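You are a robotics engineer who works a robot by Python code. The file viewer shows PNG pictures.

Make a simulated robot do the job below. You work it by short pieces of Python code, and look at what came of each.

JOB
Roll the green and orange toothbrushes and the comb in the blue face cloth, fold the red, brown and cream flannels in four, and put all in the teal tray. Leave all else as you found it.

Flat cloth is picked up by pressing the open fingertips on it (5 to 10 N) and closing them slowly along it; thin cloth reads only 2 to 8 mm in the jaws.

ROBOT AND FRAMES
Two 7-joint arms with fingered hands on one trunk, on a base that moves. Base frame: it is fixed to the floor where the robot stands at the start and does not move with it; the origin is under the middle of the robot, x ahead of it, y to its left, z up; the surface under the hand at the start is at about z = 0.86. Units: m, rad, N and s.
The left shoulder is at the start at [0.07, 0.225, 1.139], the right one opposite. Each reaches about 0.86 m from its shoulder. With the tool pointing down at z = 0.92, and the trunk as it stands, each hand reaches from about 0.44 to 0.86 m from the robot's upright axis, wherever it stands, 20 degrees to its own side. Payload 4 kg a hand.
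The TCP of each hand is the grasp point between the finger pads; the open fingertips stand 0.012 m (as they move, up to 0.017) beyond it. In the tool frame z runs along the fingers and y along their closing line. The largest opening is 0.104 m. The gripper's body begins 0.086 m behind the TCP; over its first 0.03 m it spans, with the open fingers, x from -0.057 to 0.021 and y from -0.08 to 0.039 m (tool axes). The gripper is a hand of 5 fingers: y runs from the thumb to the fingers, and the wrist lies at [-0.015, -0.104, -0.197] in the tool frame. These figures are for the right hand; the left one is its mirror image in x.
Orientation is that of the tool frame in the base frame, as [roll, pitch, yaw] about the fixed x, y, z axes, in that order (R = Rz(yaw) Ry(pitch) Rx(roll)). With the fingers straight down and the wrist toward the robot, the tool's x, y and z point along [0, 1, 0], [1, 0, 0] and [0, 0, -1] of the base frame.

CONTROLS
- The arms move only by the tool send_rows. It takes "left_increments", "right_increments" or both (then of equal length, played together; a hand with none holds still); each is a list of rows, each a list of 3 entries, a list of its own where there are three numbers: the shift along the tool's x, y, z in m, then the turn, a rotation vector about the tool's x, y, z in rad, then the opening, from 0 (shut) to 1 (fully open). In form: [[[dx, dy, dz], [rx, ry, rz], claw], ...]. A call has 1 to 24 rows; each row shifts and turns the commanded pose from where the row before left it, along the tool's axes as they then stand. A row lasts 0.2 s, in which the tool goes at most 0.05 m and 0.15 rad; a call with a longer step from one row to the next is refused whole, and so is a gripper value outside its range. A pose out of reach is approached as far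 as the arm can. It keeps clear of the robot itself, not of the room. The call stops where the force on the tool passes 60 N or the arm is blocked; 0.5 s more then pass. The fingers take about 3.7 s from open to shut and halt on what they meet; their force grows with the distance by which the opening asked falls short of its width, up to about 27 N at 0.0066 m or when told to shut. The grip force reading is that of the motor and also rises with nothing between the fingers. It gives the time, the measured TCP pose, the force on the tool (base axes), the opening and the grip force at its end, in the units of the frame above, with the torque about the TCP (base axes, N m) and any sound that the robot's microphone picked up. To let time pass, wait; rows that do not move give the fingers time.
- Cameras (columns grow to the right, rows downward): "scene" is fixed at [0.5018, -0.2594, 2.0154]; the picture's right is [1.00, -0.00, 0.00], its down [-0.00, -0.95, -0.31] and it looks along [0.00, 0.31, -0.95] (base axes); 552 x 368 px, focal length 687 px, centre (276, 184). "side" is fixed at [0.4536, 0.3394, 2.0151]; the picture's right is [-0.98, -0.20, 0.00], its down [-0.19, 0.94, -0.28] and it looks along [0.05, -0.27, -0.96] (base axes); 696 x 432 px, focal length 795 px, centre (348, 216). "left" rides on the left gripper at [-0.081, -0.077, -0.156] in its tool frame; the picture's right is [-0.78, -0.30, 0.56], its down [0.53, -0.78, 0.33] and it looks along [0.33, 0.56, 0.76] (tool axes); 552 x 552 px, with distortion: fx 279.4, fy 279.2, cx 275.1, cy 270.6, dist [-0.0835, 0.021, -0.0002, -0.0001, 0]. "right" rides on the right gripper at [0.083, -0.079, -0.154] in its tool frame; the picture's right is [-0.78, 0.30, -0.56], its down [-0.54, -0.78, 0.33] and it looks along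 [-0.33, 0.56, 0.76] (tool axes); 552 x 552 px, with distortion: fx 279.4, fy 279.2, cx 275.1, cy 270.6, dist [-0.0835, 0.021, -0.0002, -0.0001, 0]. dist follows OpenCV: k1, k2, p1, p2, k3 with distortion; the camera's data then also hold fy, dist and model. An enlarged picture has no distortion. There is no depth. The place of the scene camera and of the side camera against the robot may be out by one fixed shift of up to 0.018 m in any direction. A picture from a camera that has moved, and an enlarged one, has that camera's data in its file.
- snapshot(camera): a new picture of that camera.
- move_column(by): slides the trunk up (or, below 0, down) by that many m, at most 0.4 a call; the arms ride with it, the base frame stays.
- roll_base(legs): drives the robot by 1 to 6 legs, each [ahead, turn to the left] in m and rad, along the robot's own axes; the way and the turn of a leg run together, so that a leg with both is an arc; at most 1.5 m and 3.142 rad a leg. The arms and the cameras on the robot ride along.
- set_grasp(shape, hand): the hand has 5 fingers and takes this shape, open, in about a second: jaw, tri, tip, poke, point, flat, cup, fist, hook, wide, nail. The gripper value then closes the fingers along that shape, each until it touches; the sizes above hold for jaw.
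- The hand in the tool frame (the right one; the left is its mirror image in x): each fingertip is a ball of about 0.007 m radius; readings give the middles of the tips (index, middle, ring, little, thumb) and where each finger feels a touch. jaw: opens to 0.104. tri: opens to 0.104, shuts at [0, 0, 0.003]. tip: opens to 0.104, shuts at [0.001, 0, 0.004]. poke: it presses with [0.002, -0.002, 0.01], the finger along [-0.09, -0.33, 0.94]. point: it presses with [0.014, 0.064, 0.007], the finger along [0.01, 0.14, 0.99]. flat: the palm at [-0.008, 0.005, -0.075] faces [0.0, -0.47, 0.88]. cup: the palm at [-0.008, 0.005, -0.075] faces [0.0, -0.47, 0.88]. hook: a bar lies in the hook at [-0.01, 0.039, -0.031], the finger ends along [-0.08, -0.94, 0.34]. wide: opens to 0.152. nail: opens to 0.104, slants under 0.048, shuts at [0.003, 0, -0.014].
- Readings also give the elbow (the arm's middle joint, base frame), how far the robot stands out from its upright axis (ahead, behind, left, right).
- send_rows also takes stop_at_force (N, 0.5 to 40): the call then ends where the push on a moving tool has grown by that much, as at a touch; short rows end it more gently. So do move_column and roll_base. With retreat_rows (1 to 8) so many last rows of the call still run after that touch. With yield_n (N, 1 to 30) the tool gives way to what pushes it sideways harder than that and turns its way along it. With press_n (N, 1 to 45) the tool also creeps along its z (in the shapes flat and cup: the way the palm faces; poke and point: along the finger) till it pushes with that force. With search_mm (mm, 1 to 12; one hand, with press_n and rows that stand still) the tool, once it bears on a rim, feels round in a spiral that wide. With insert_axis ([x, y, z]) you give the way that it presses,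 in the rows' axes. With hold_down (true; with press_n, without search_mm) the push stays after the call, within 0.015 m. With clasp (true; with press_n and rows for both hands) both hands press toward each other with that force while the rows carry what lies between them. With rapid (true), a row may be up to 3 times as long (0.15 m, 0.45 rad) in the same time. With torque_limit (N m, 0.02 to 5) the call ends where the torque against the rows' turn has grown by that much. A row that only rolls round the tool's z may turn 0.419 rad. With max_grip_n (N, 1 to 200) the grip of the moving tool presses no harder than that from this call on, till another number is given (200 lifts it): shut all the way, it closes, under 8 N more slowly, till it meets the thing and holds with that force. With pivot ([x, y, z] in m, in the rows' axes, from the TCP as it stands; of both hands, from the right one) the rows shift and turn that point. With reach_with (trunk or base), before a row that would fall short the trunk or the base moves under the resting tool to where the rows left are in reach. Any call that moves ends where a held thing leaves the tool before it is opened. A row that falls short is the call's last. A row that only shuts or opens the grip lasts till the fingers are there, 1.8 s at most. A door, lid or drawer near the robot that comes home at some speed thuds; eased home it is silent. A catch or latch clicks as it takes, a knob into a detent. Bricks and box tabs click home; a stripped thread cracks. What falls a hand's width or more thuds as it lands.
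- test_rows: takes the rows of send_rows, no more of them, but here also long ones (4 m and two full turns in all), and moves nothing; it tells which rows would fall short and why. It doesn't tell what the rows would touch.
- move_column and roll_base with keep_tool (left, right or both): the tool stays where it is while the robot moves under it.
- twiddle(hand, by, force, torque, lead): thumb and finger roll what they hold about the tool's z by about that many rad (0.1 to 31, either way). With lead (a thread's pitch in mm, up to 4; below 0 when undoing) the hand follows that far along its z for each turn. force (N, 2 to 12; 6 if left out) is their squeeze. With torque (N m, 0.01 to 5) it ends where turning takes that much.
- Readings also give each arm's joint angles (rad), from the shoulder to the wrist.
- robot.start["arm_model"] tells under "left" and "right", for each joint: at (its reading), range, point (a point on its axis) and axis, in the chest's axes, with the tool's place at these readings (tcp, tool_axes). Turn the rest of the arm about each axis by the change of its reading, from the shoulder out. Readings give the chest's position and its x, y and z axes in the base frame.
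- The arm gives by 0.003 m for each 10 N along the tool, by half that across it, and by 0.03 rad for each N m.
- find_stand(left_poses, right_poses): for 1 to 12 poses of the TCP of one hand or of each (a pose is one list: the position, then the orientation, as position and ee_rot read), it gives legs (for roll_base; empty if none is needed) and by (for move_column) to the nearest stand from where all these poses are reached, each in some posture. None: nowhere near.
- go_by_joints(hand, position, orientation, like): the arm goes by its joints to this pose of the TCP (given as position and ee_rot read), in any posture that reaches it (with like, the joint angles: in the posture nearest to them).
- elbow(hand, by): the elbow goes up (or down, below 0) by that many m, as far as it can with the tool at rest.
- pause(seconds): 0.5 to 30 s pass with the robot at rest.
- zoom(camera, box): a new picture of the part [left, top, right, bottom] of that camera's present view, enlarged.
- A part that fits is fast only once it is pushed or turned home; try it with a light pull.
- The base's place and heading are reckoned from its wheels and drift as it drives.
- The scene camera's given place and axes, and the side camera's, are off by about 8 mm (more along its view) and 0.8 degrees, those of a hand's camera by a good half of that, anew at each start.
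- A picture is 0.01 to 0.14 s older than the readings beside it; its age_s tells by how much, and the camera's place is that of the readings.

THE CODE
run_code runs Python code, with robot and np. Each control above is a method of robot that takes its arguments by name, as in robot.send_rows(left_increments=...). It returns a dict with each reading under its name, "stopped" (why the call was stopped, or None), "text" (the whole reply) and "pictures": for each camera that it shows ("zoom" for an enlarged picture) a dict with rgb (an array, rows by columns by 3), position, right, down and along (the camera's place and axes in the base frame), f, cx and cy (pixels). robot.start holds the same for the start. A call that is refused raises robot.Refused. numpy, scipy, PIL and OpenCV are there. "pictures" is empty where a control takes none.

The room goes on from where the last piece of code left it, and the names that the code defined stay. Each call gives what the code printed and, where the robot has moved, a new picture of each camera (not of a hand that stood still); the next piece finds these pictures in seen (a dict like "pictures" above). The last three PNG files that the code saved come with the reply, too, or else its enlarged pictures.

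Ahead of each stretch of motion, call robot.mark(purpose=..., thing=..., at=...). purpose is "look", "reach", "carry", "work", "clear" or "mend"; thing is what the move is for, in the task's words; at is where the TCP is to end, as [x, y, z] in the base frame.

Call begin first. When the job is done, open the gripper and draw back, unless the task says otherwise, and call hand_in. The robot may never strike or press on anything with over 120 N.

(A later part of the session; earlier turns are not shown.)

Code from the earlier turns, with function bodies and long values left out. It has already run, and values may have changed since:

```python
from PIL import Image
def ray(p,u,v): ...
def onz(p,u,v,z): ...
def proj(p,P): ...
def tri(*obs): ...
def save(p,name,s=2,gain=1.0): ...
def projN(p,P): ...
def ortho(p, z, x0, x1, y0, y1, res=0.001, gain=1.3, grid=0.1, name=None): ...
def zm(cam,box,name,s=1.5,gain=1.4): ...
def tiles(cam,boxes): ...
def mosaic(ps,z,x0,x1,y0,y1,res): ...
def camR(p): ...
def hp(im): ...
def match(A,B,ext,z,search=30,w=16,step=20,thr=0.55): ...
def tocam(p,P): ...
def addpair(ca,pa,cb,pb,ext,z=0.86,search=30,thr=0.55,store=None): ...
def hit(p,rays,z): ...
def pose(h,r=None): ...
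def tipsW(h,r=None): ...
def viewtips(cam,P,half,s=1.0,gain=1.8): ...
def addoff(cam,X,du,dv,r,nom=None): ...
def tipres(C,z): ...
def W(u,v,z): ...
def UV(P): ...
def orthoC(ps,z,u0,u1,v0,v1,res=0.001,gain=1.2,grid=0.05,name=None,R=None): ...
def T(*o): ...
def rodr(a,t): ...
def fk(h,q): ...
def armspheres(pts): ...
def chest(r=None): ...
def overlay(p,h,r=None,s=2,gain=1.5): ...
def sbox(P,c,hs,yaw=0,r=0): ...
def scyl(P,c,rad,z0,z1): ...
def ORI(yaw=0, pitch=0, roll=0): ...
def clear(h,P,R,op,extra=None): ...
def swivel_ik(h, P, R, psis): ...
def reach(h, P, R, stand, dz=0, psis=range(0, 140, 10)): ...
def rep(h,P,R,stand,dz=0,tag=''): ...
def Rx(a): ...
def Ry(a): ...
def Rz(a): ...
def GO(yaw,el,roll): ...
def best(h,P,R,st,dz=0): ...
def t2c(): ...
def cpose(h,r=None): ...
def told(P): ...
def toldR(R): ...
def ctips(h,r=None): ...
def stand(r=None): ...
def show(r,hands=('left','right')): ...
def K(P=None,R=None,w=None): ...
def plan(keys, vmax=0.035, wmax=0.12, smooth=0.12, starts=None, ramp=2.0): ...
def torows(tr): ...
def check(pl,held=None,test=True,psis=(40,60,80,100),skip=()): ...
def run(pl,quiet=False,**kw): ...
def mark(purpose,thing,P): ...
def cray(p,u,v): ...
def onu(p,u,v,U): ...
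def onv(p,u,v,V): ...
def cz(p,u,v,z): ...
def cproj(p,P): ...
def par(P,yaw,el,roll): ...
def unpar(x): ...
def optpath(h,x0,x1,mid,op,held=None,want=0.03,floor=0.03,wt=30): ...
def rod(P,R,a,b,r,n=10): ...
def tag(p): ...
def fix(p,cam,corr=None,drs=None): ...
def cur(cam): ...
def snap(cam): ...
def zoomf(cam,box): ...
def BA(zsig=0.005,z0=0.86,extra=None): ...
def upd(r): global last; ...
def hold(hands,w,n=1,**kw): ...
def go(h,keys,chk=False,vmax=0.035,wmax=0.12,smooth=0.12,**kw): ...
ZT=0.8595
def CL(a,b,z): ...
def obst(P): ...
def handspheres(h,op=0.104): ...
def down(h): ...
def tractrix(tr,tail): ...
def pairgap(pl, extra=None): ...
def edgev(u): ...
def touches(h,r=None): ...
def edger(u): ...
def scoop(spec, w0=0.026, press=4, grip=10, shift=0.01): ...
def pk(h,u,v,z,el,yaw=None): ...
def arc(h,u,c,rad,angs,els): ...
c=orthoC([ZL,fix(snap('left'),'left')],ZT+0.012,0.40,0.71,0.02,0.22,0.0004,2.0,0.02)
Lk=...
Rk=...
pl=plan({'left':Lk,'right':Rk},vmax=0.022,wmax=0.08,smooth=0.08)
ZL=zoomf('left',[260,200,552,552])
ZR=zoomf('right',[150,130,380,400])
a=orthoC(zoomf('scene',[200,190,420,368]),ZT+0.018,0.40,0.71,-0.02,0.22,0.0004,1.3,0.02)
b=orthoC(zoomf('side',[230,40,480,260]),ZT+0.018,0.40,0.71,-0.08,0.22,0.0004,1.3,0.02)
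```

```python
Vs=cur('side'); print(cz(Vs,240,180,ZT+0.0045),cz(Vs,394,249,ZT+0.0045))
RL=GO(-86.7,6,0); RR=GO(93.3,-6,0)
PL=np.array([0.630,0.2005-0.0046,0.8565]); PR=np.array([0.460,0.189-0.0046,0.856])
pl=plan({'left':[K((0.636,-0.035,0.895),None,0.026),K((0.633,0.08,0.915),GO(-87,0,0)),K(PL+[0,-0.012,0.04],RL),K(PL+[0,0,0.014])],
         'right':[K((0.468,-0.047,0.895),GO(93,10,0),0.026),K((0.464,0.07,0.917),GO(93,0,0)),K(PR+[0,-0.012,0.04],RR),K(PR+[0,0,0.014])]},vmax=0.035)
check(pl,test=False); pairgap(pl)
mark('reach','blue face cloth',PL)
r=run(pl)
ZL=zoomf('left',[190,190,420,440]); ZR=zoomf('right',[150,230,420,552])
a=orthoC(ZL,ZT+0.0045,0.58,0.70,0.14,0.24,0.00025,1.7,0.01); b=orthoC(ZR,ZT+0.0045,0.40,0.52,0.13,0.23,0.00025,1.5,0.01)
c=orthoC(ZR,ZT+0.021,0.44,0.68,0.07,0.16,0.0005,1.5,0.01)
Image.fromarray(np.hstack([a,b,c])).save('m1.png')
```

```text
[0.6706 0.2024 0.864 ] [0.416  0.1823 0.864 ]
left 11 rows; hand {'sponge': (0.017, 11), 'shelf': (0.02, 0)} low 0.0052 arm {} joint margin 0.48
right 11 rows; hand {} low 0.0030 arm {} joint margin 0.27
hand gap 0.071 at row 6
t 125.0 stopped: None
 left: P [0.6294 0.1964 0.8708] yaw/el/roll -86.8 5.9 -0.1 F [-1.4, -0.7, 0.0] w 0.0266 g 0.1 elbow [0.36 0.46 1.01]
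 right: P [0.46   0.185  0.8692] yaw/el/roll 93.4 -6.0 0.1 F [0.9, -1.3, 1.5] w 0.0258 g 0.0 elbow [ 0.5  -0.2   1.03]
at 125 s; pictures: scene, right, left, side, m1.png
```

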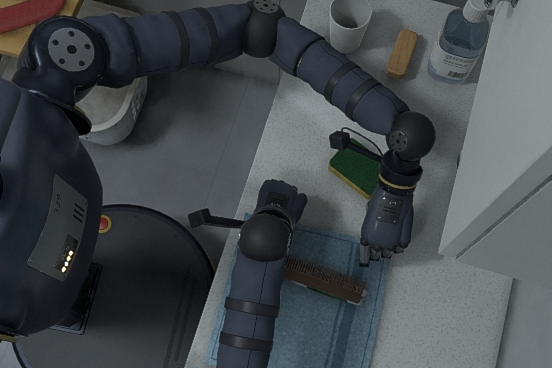

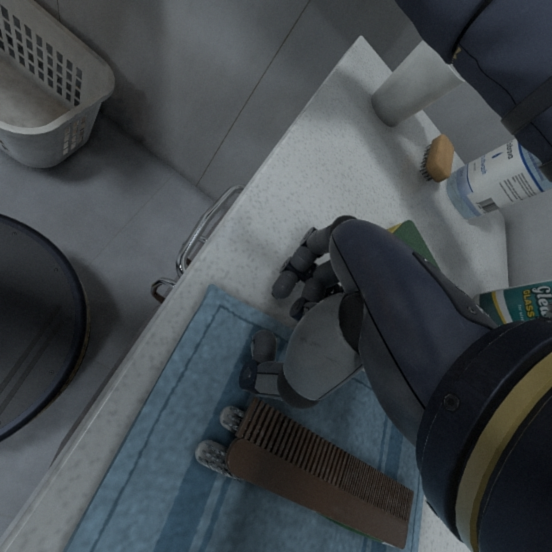

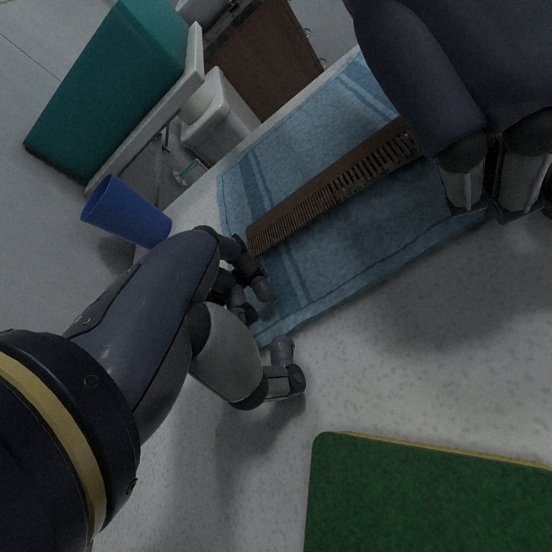

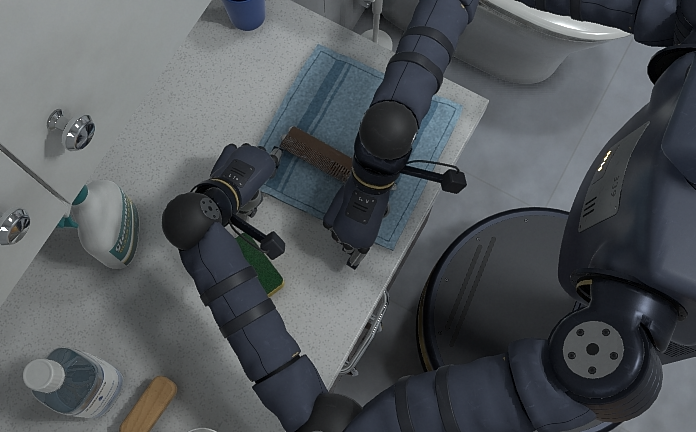

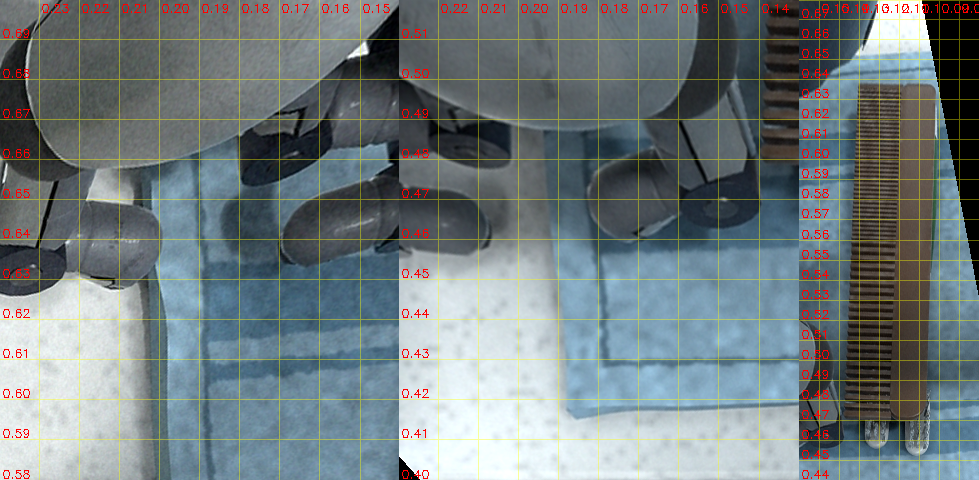

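```python
inw=Rz(3.3)@np.array([0,-1.,0])
PL=np.array([0.630,0.201-0.0046,0.8565]); PR=np.array([0.457,0.191-0.0046,0.856])
mark('work','blue face cloth',(0.63,0.083,0.887))
r=scoop({'left':(PL,RL,inw),'right':(PR,RR,inw)})
pl=plan({'left':[pk('left',0.630,0.186,0.880,4),pk('left',0.629,0.168,0.908,-4),pk('left',0.628,0.137,0.925,-13)],'right':[pk('right',0.458,0.176,0.880,-3),pk('right',0.459,0.160,0.906,4),pk('right',0.460,0.132,0.921,13)]},vmax=0.012,wmax=0.07); r=run(pl)
ZL=zoomf('left',[200,130,552,460]); save(ZL,'r1.png',1.4,1.5)
ZR=zoomf('right',[130,230,420,520]); save(ZR,'r2.png',1.4,1.5)
```

```text
t 129.4 stopped: None
 left: P [0.6307 0.1847 0.8538] yaw/el/roll -86.4 6.0 0.1 F [-1.1, 0.0, 4.3] w 0.0061 g 10.4 elbow [0.36 0.45 1.  ]
 right: P [0.4565 0.1756 0.8537] yaw/el/roll 93.4 -5.8 0.1 F [0.9, -1.1, 4.3] w 0.0042 g 9.8 elbow [ 0.49 -0.22  1.02]
t 131.6 stopped: None
 left: P [0.6278 0.1399 0.9106] yaw/el/roll -87.1 -13.1 -0.0 F [-0.4, 0.7, 1.7] w 0.003 g 10.3 elbow [0.42 0.4  1.05]
 right: P [0.4606 0.1343 0.9077] yaw/el/roll 92.9 12.9 -0.2 F [0.4, -0.4, -1.1] w 0.0008 g 9.8 elbow [ 0.46 -0.31  1.01]
at 132 s; pictures: scene, right, left, side, r1.png, r2.png
```

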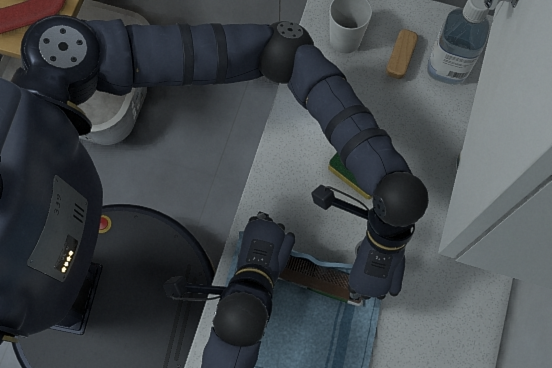

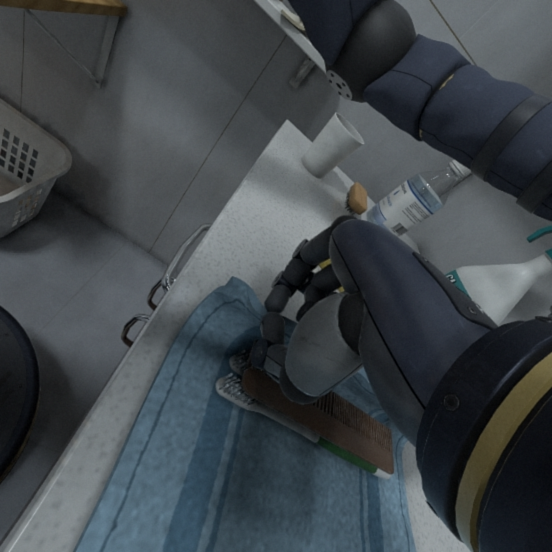

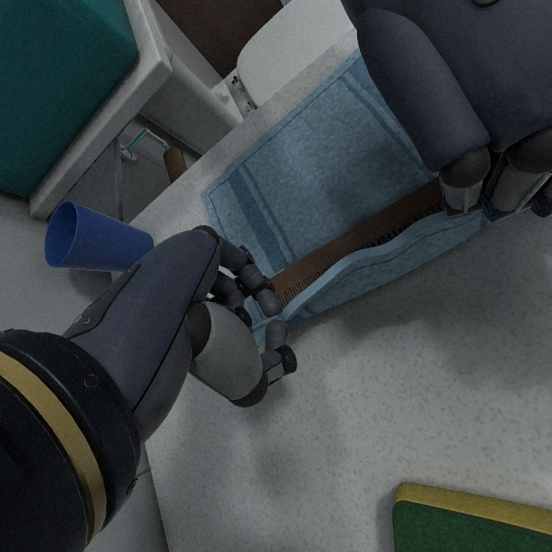

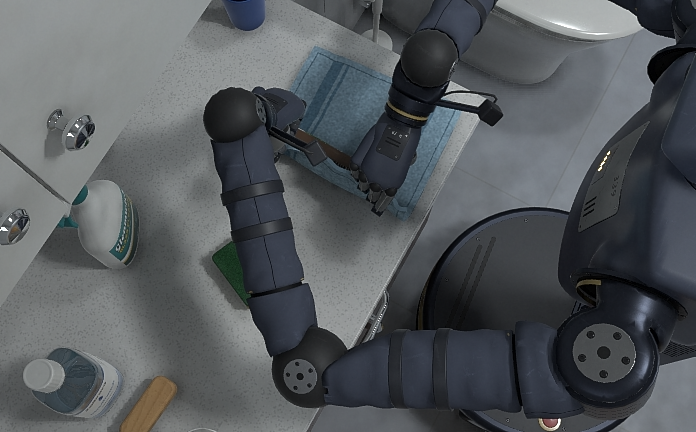

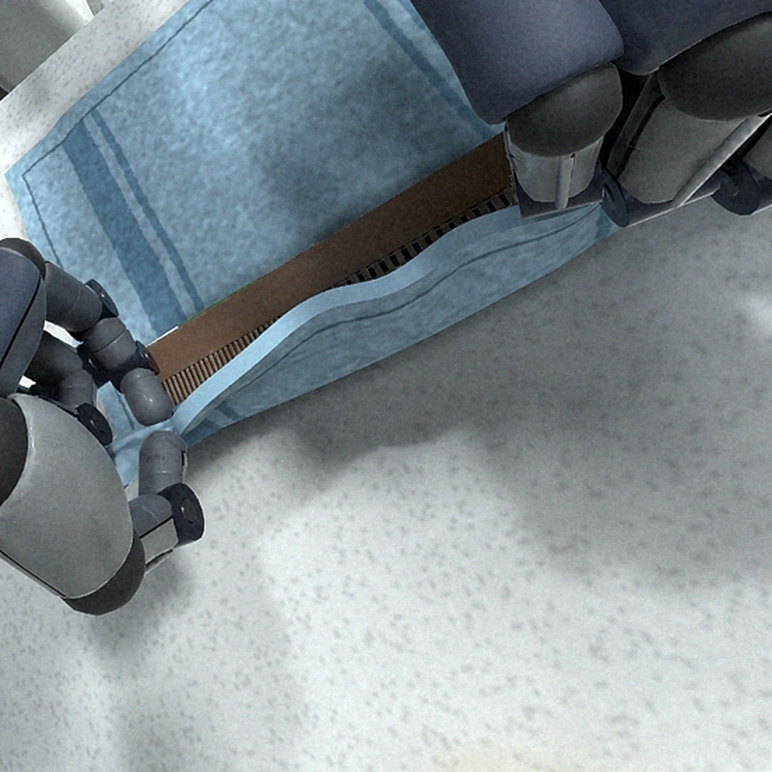

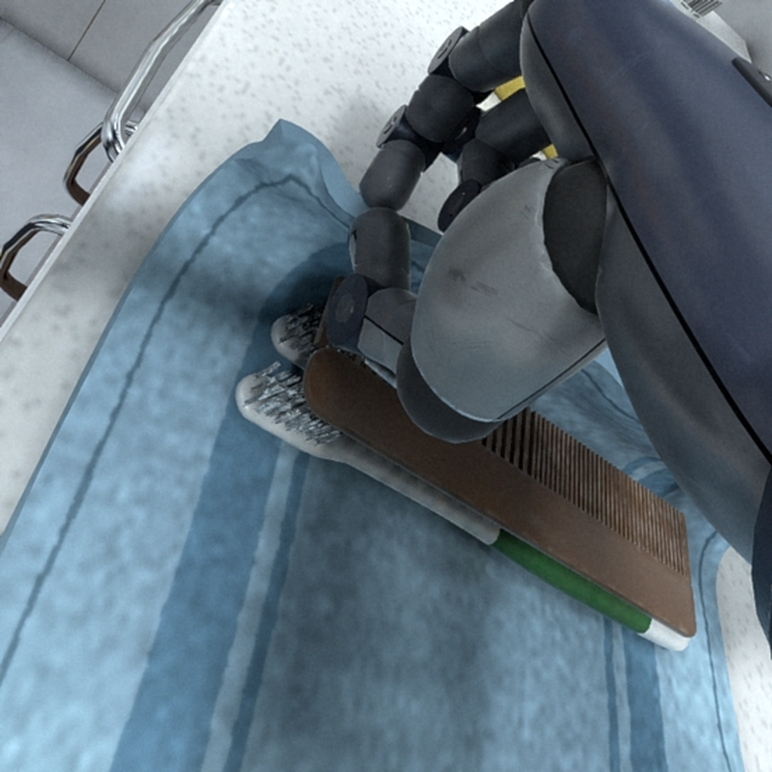

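```python
pl=plan({'left':[pk('left',0.630,0.108,0.913,-25),pk('left',0.630,0.087,0.891,-35)],'right':[pk('right',0.459,0.106,0.913,24),pk('right',0.459,0.090,0.898,32)]},vmax=0.01,wmax=0.07); r=run(pl)
ZL=zoomf('left',[200,130,552,460]); save(ZL,'r1.png',1.4,1.5)
ZR=zoomf('right',[150,230,420,500]); save(ZR,'r2.png',1.4,1.5)
a=orthoC(zoomf('scene',[220,220,400,340]),ZT+0.02,0.40,0.71,0.04,0.18,0.0004,1.3,0.02)
b=orthoC(zoomf('side',[250,100,430,240]),ZT+0.02,0.40,0.71,0.04,0.18,0.0004,1.3,0.02)
c=orthoC(ZR,ZT+0.02,0.40,0.71,0.04,0.18,0.0004,1.5,0.02)
d=orthoC(ZL,ZT+0.02,0.40,0.71,0.04,0.18,0.0004,1.5,0.02)
Image.fromarray(np.hstack([a,b,c,d])).save('m1.png')
```

```text
t 133.7 stopped: None
 left: P [0.6302 0.0938 0.8822] yaw/el/roll -86.8 -34.8 0.4 F [0.4, -0.7, 1.7] w 0.0027 g 9.5 elbow [0.46 0.31 1.07]
 right: P [0.4586 0.0956 0.8894] yaw/el/roll 93.0 31.9 -0.1 F [0.4, 0.0, -0.2] w 0.0008 g 9.7 elbow [ 0.39 -0.39  0.97]
at 134 s; pictures: scene, right, left, side, r1.png, r2.png, m1.png
```

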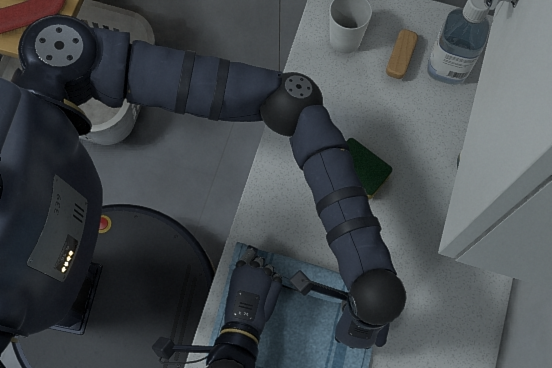

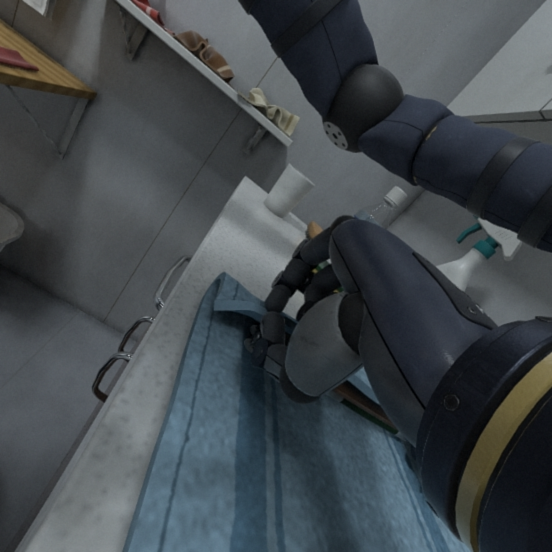

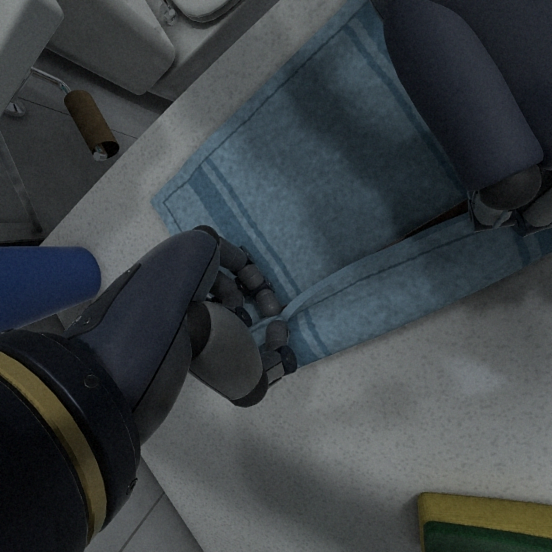

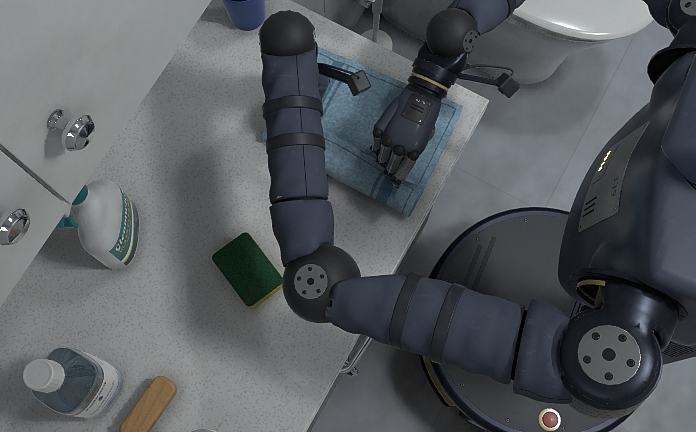

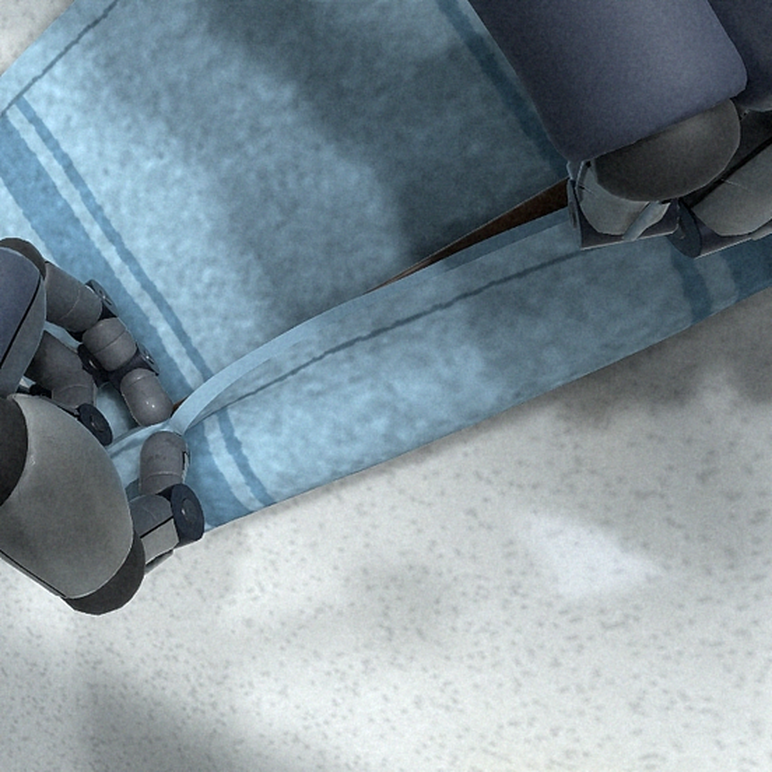

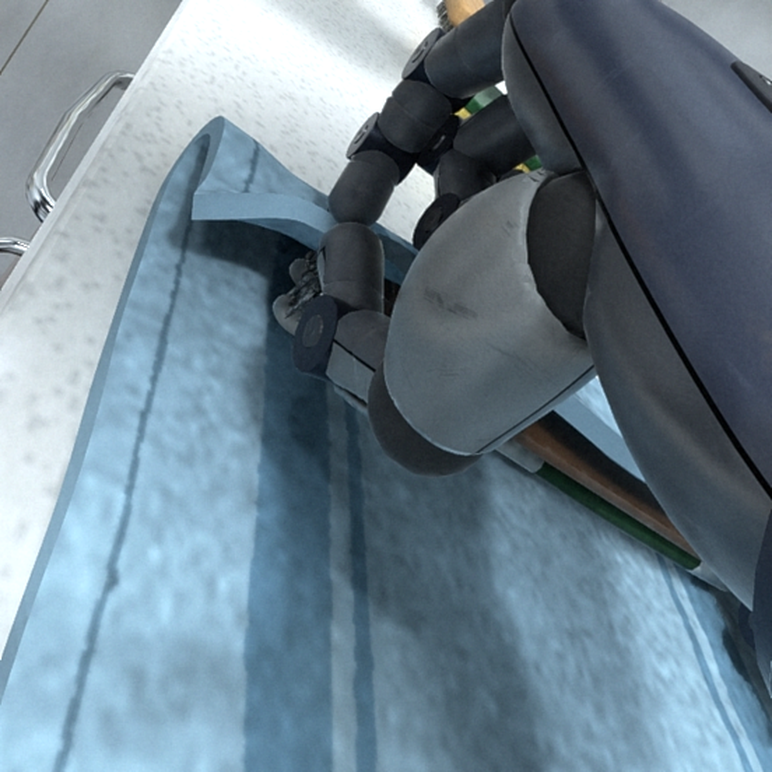

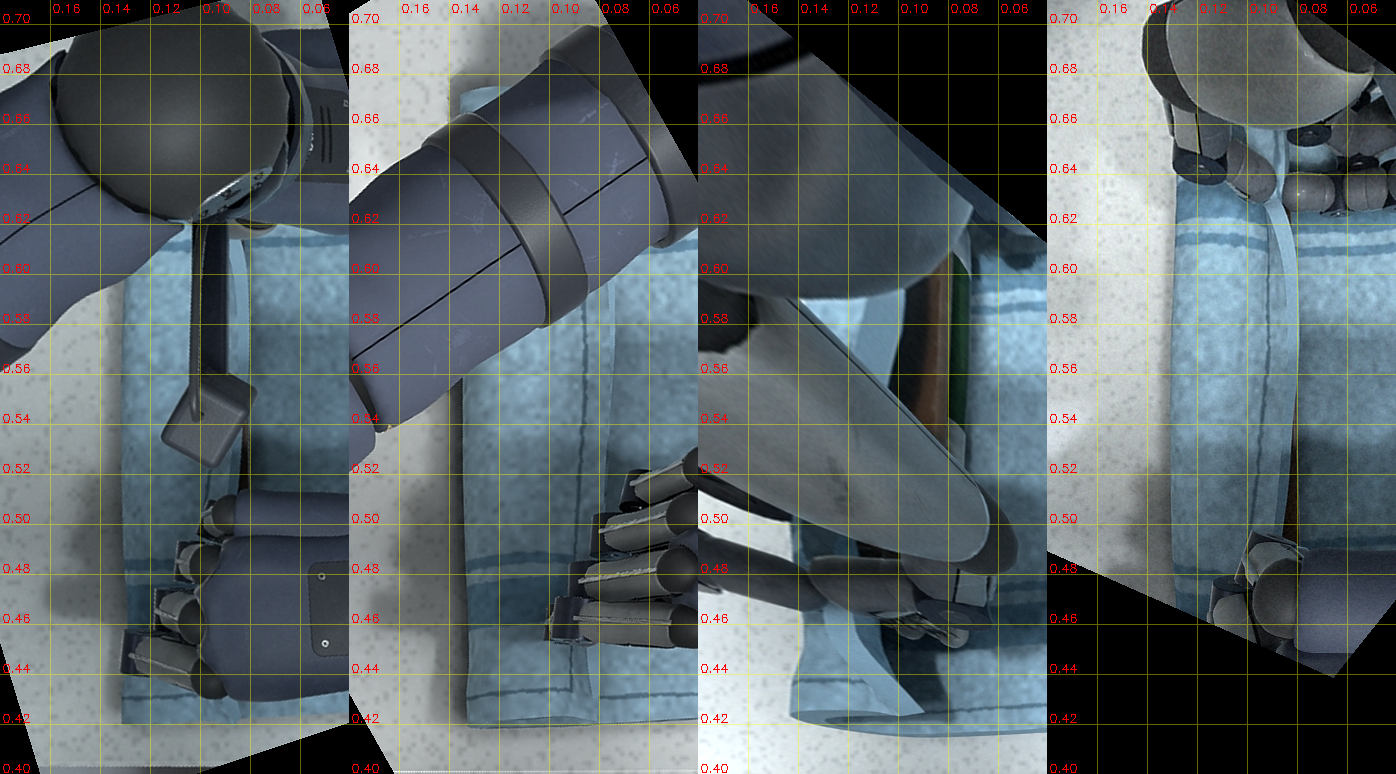

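```python
mark('clear','blue face cloth',(0.63,0.06,0.91))
r=hold(['left','right'],0.016,1)
RL=GO(-85.5,-6,0); RR=GO(94.5,6,0)
PL=np.array([0.636,-0.0533+0.0046,0.8565]); PR=np.array([0.466,-0.066+0.0046,0.856])
Pl,_=cpose('left'); Pr,_=cpose('right')
pl=plan({'left':[K(Pl+[0,-0.016,0.016],None,0.016),K((0.634,-0.01,0.905),GO(-86,-12,0),0.026),K(PL+[0,0.004,0.03],RL),K(PL+[0,0,0.014])],
         'right':[K(Pr+[0,-0.018,0.016],None,0.016),K((0.464,-0.015,0.905),GO(94,15,0),0.026),K(PR+[0,0.004,0.03],RR),K(PR+[0,0,0.014])]},vmax=0.025)
check(pl,test=False); pairgap(pl)
mark('reach','blue face cloth',PR)
r=run(pl)
ZL=zoomf('left',[190,230,400,440]); ZR=zoomf('right',[150,230,360,440])
a=orthoC(ZL,ZT+0.0045,0.58,0.70,-0.10,0.0,0.00025,1.7,0.01); b=orthoC(ZR,ZT+0.0045,0.41,0.53,-0.11,-0.01,0.00025,1.5,0.01)
Image.fromarray(np.hstack([a,b])).save('m1.png')
a=orthoC(zoomf('scene',[220,220,400,340]),ZT+0.02,0.40,0.71,0.04,0.18,0.0004,1.3,0.02)
b=orthoC(zoomf('side',[250,100,430,240]),ZT+0.02,0.40,0.71,0.04,0.18,0.0004,1.3,0.02)
Image.fromarray(np.hstack([a,b])).save('m2.png')
save(zoomf('right',[255,135,365,245]),'r1.png',1.2,1.5)
```

```text
t 134.9 stopped: None
 left: P [0.6304 0.0936 0.8824] yaw/el/roll -86.8 -34.7 0.4 F [0.4, -0.9, 1.5] w 0.0163 g 0.1 elbow [0.46 0.31 1.07]
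 right: P [0.4589 0.0955 0.889 ] yaw/el/roll 93.0 31.9 -0.1 F [0.0, 0.2, -0.1] w 0.0163 g 0.2 elbow [ 0.39 -0.39  0.97]
left 10 rows; hand {'shelf': (0.014, 9)} low 0.0126 arm {} joint margin 0.47
right 10 rows; hand {} low 0.0148 arm {} joint margin 0.27
hand gap 0.063 at row 0
t 137.5 stopped: None
 left: P [ 0.636  -0.0491  0.8696] yaw/el/roll -85.7 -6.1 -0.5 F [-2.0, -1.8, 1.1] w 0.0247 g 0.0 elbow [0.45 0.27 1.03]
 right: P [ 0.4666 -0.0609  0.8697] yaw/el/roll 94.4 6.2 -0.0 F [0.0, 0.7, 0.3] w 0.0247 g 0.1 elbow [ 0.36 -0.46  1.05]
at 137 s; pictures: scene, right, left, side, m1.png, m2.png, r1.png
```

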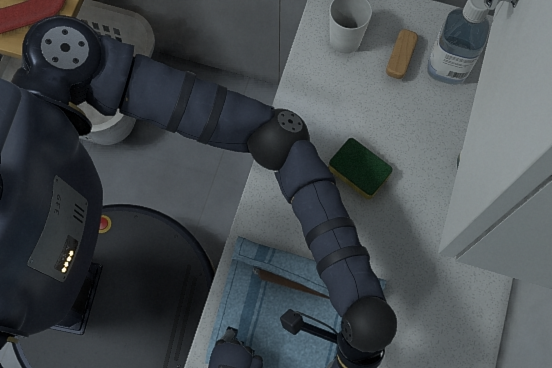

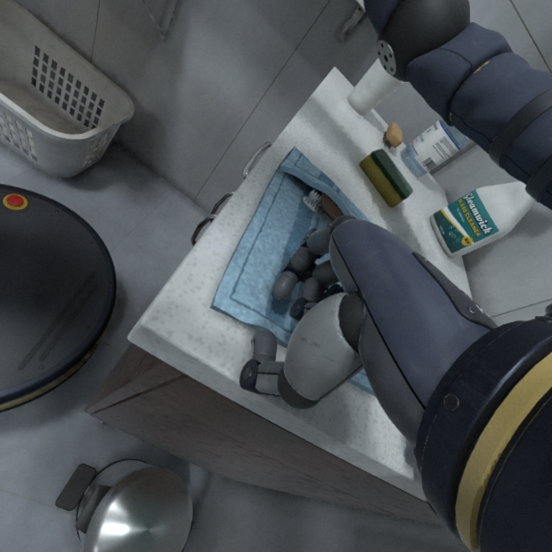

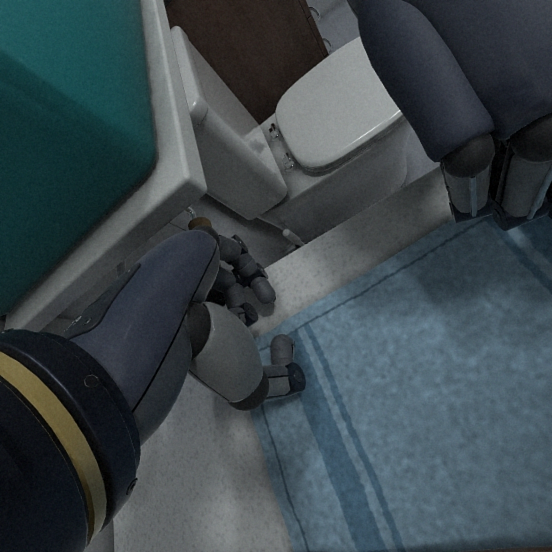

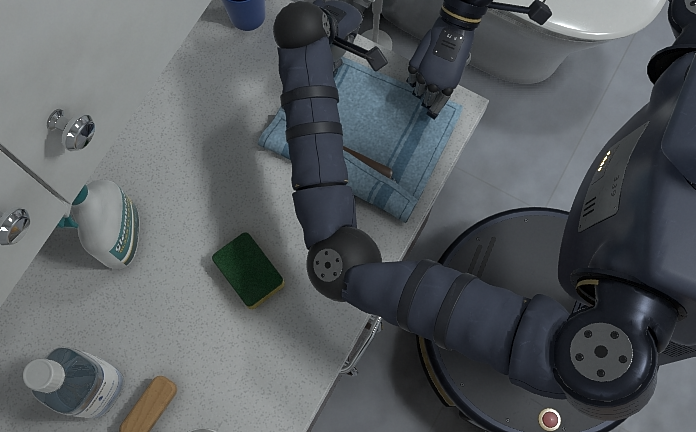

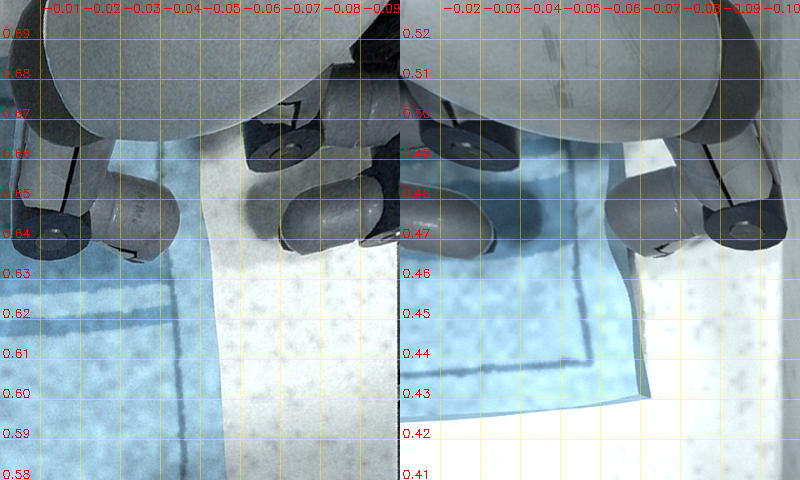

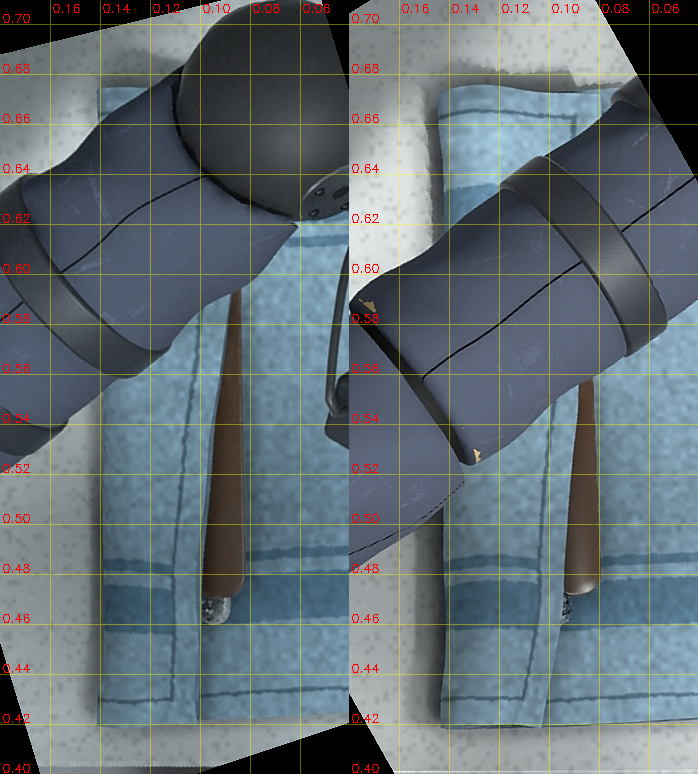

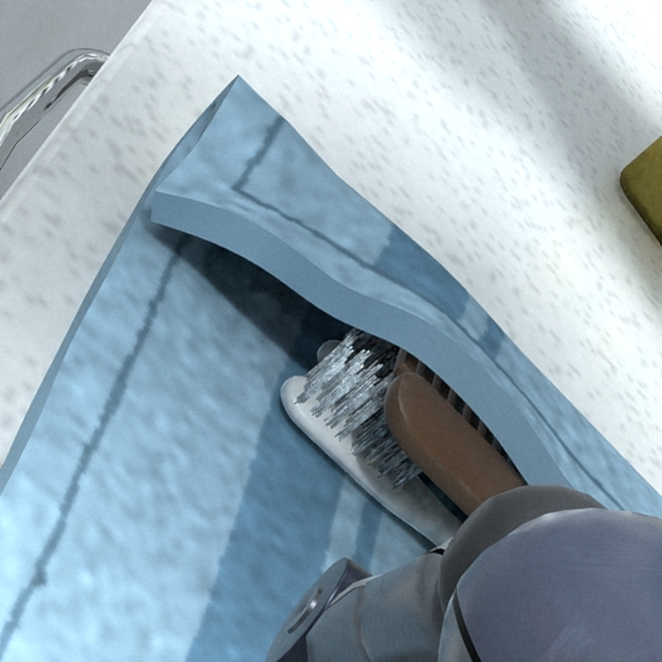

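```python
inw=Rz(4.5)@np.array([0,1.,0])
PL=np.array([0.636,-0.0525+0.0046,0.8565]); PR=np.array([0.466,-0.065+0.0046,0.856])
mark('work','blue face cloth',(0.635,0.175,0.868))
r=scoop({'left':(PL,RL,inw),'right':(PR,RR,inw)})
Lk=[pk('left',0.636,-0.036,0.885,-4),pk('left',0.636,-0.016,0.930,0),pk('left',0.636,0.025,0.974,5),pk('left',0.636,0.082,0.996,11)]
Rk=[pk('right',0.465,-0.047,0.885,4),pk('right',0.465,-0.024,0.933,0),pk('right',0.465,0.020,0.981,-5),pk('right',0.465,0.079,1.004,-11)]
pl=plan({'left':Lk,'right':Rk},vmax=0.02,wmax=0.07,smooth=0.08)
r=run(pl)
ZL=zoomf('left',[260,150,552,460]); save(ZL,'r1.png',1.6,1.8)
ZR=zoomf('right',[100,220,400,520]); save(ZR,'r2.png',1.4,1.5)
def quad(z=ZT+0.012,v0=0.04,v1=0.20,name='m1.png'):
    a=orthoC(zoomf('scene',[220,210,410,340]),z,0.40,0.71,v0,v1,0.0004,1.3,0.02)
    b=orthoC(zoomf('side',[240,90,440,250]),z,0.40,0.71,v0,v1,0.0004,1.3,0.02)
    c=orthoC(ZR,z,0.40,0.71,v0,v1,0.0004,1.5,0.02)
    d=orthoC(ZL,z,0.40,0.71,v0,v1,0.0004,1.7,0.02)
    Image.fromarray(np.hstack([a,b,c,d])).save(name)
quad()
```

```text
t 142.1 stopped: None
 left: P [ 0.634  -0.0378  0.8544] yaw/el/roll -85.6 -6.2 0.1 F [-1.3, -0.4, 4.2] w 0.0049 g 10.4 elbow [0.44 0.28 1.02]
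 right: P [ 0.4647 -0.0499  0.8537] yaw/el/roll 94.8 5.9 -0.1 F [0.6, -0.6, 5.3] w 0.0034 g 9.6 elbow [ 0.36 -0.46  1.03]
t 145.2 stopped: None
 left: P [0.6362 0.0807 0.983 ] yaw/el/roll -86.6 10.8 -0.1 F [-0.4, 0.7, -0.6] w 0.0027 g 10.4 elbow [0.42 0.39 1.03]
 right: P [0.4657 0.0768 0.9914] yaw/el/roll 92.9 -11.0 -0.2 F [0.8, -1.0, -0.7] w 0.0019 g 10.0 elbow [ 0.5  -0.28  1.1 ]
at 149 s; pictures: scene, right, left, side, r1.png, r2.png, m1.png
```

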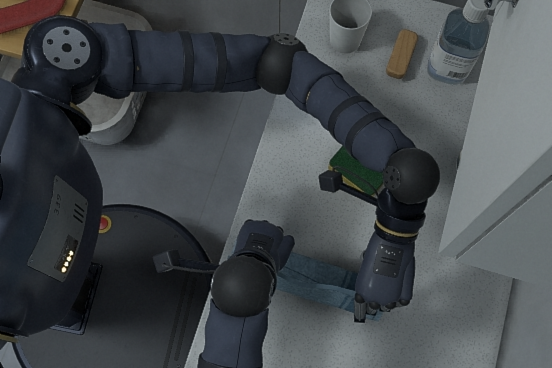

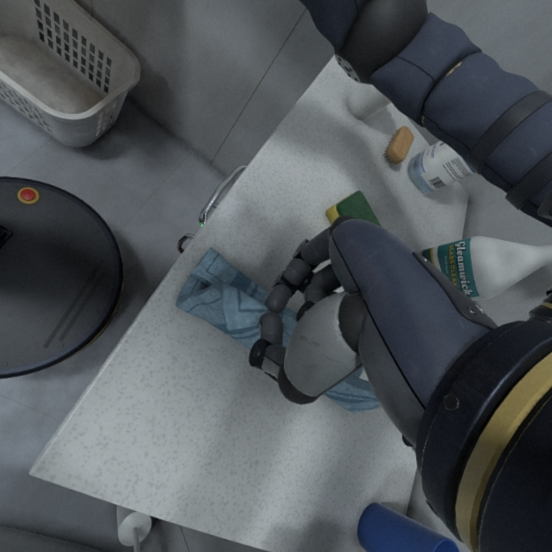

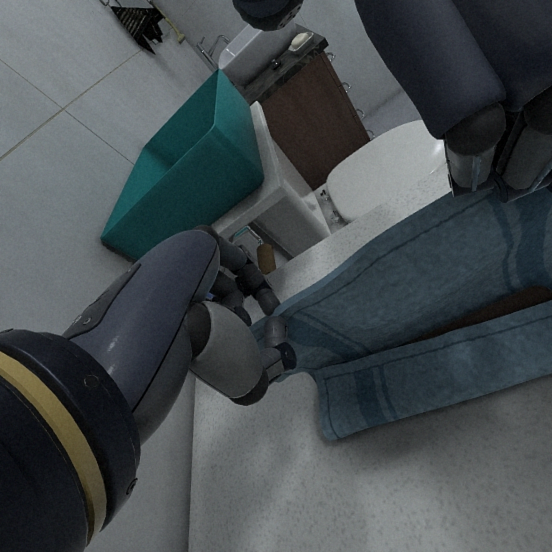

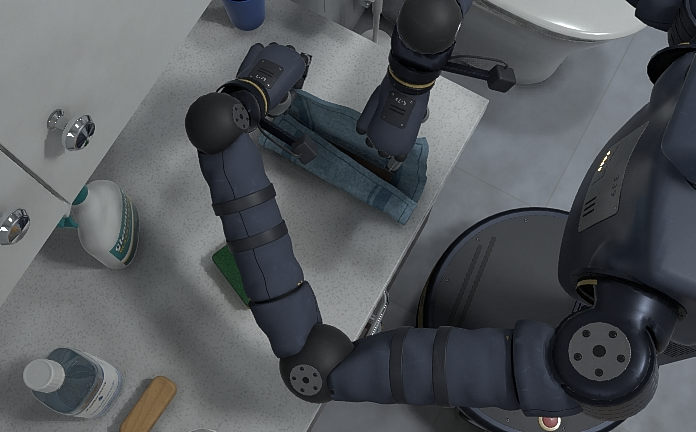

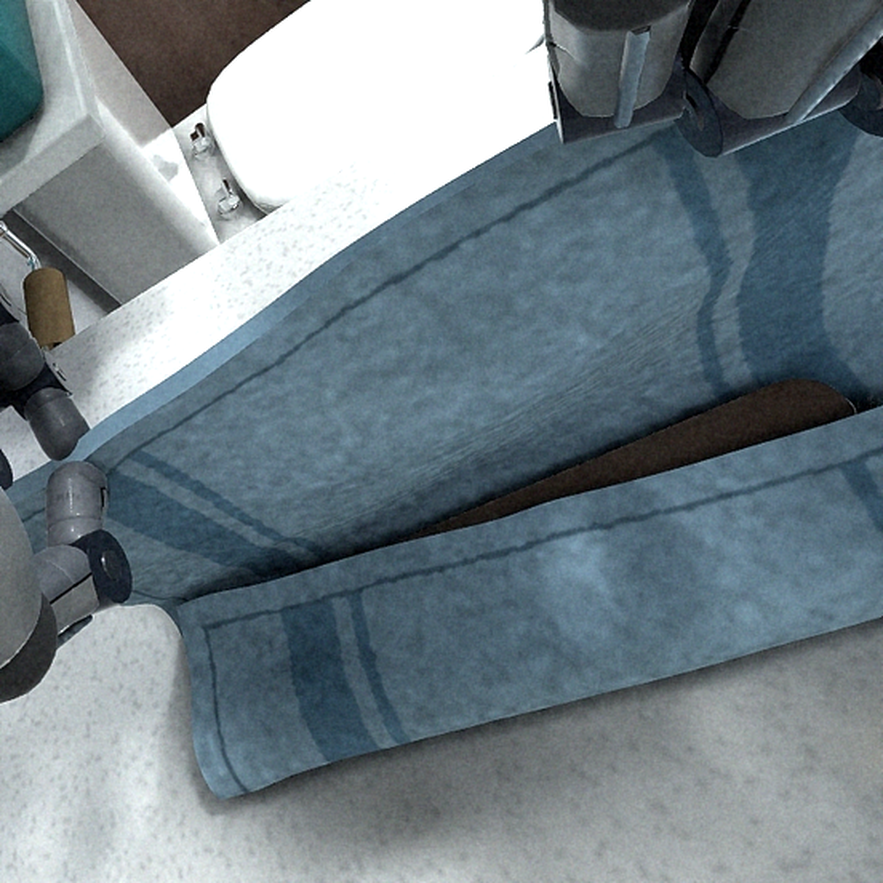

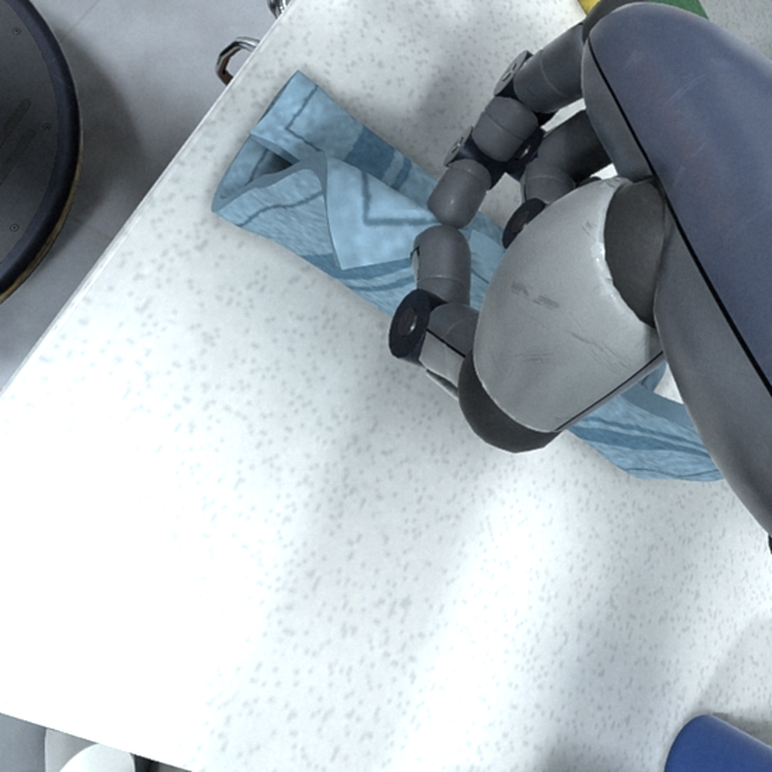

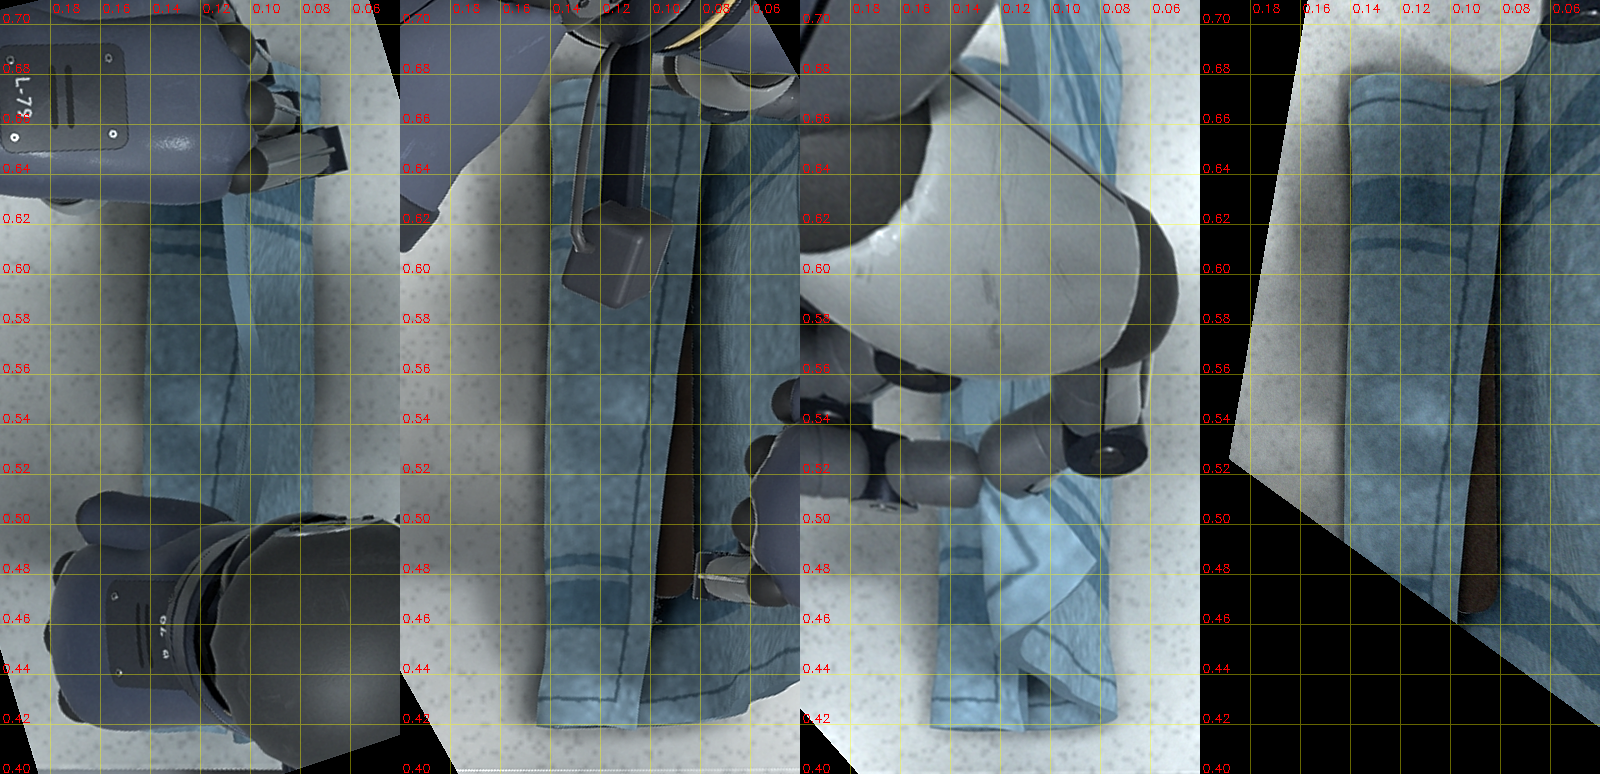

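```python
Lk=[pk('left',0.636,0.135,0.979,17),pk('left',0.636,0.171,0.939,22),pk('left',0.636,0.183,0.900,24),pk('left',0.636,0.180,0.877,22)]
Rk=[pk('right',0.464,0.134,0.986,-17),pk('right',0.463,0.173,0.944,-23),pk('right',0.463,0.185,0.904,-27),pk('right',0.463,0.182,0.878,-25)]
pl=plan({'left':Lk,'right':Rk},vmax=0.02,wmax=0.07,smooth=0.08)
r=run(pl)
ZL=zoomf('left',[200,130,552,460]); save(ZL,'r1.png',1.3,1.5)
ZR=zoomf('right',[100,260,400,552]); save(ZR,'r2.png',1.4,1.5)
quad(v0=0.05,v1=0.21)
```

```text
t 154.7 stopped: None
 left: P [0.6376 0.1757 0.8662] yaw/el/roll -87.0 22.1 0.0 F [-1.5, 0.8, -0.8] w 0.0027 g 10.5 elbow [0.35 0.43 0.96]
 right: P [0.4629 0.1775 0.8673] yaw/el/roll 93.1 -25.2 0.3 F [0.5, -1.1, 0.6] w 0.0019 g 9.6 elbow [ 0.5  -0.14  1.08]
at 155 s; pictures: scene, right, left, side, r1.png, r2.png, m1.png
```

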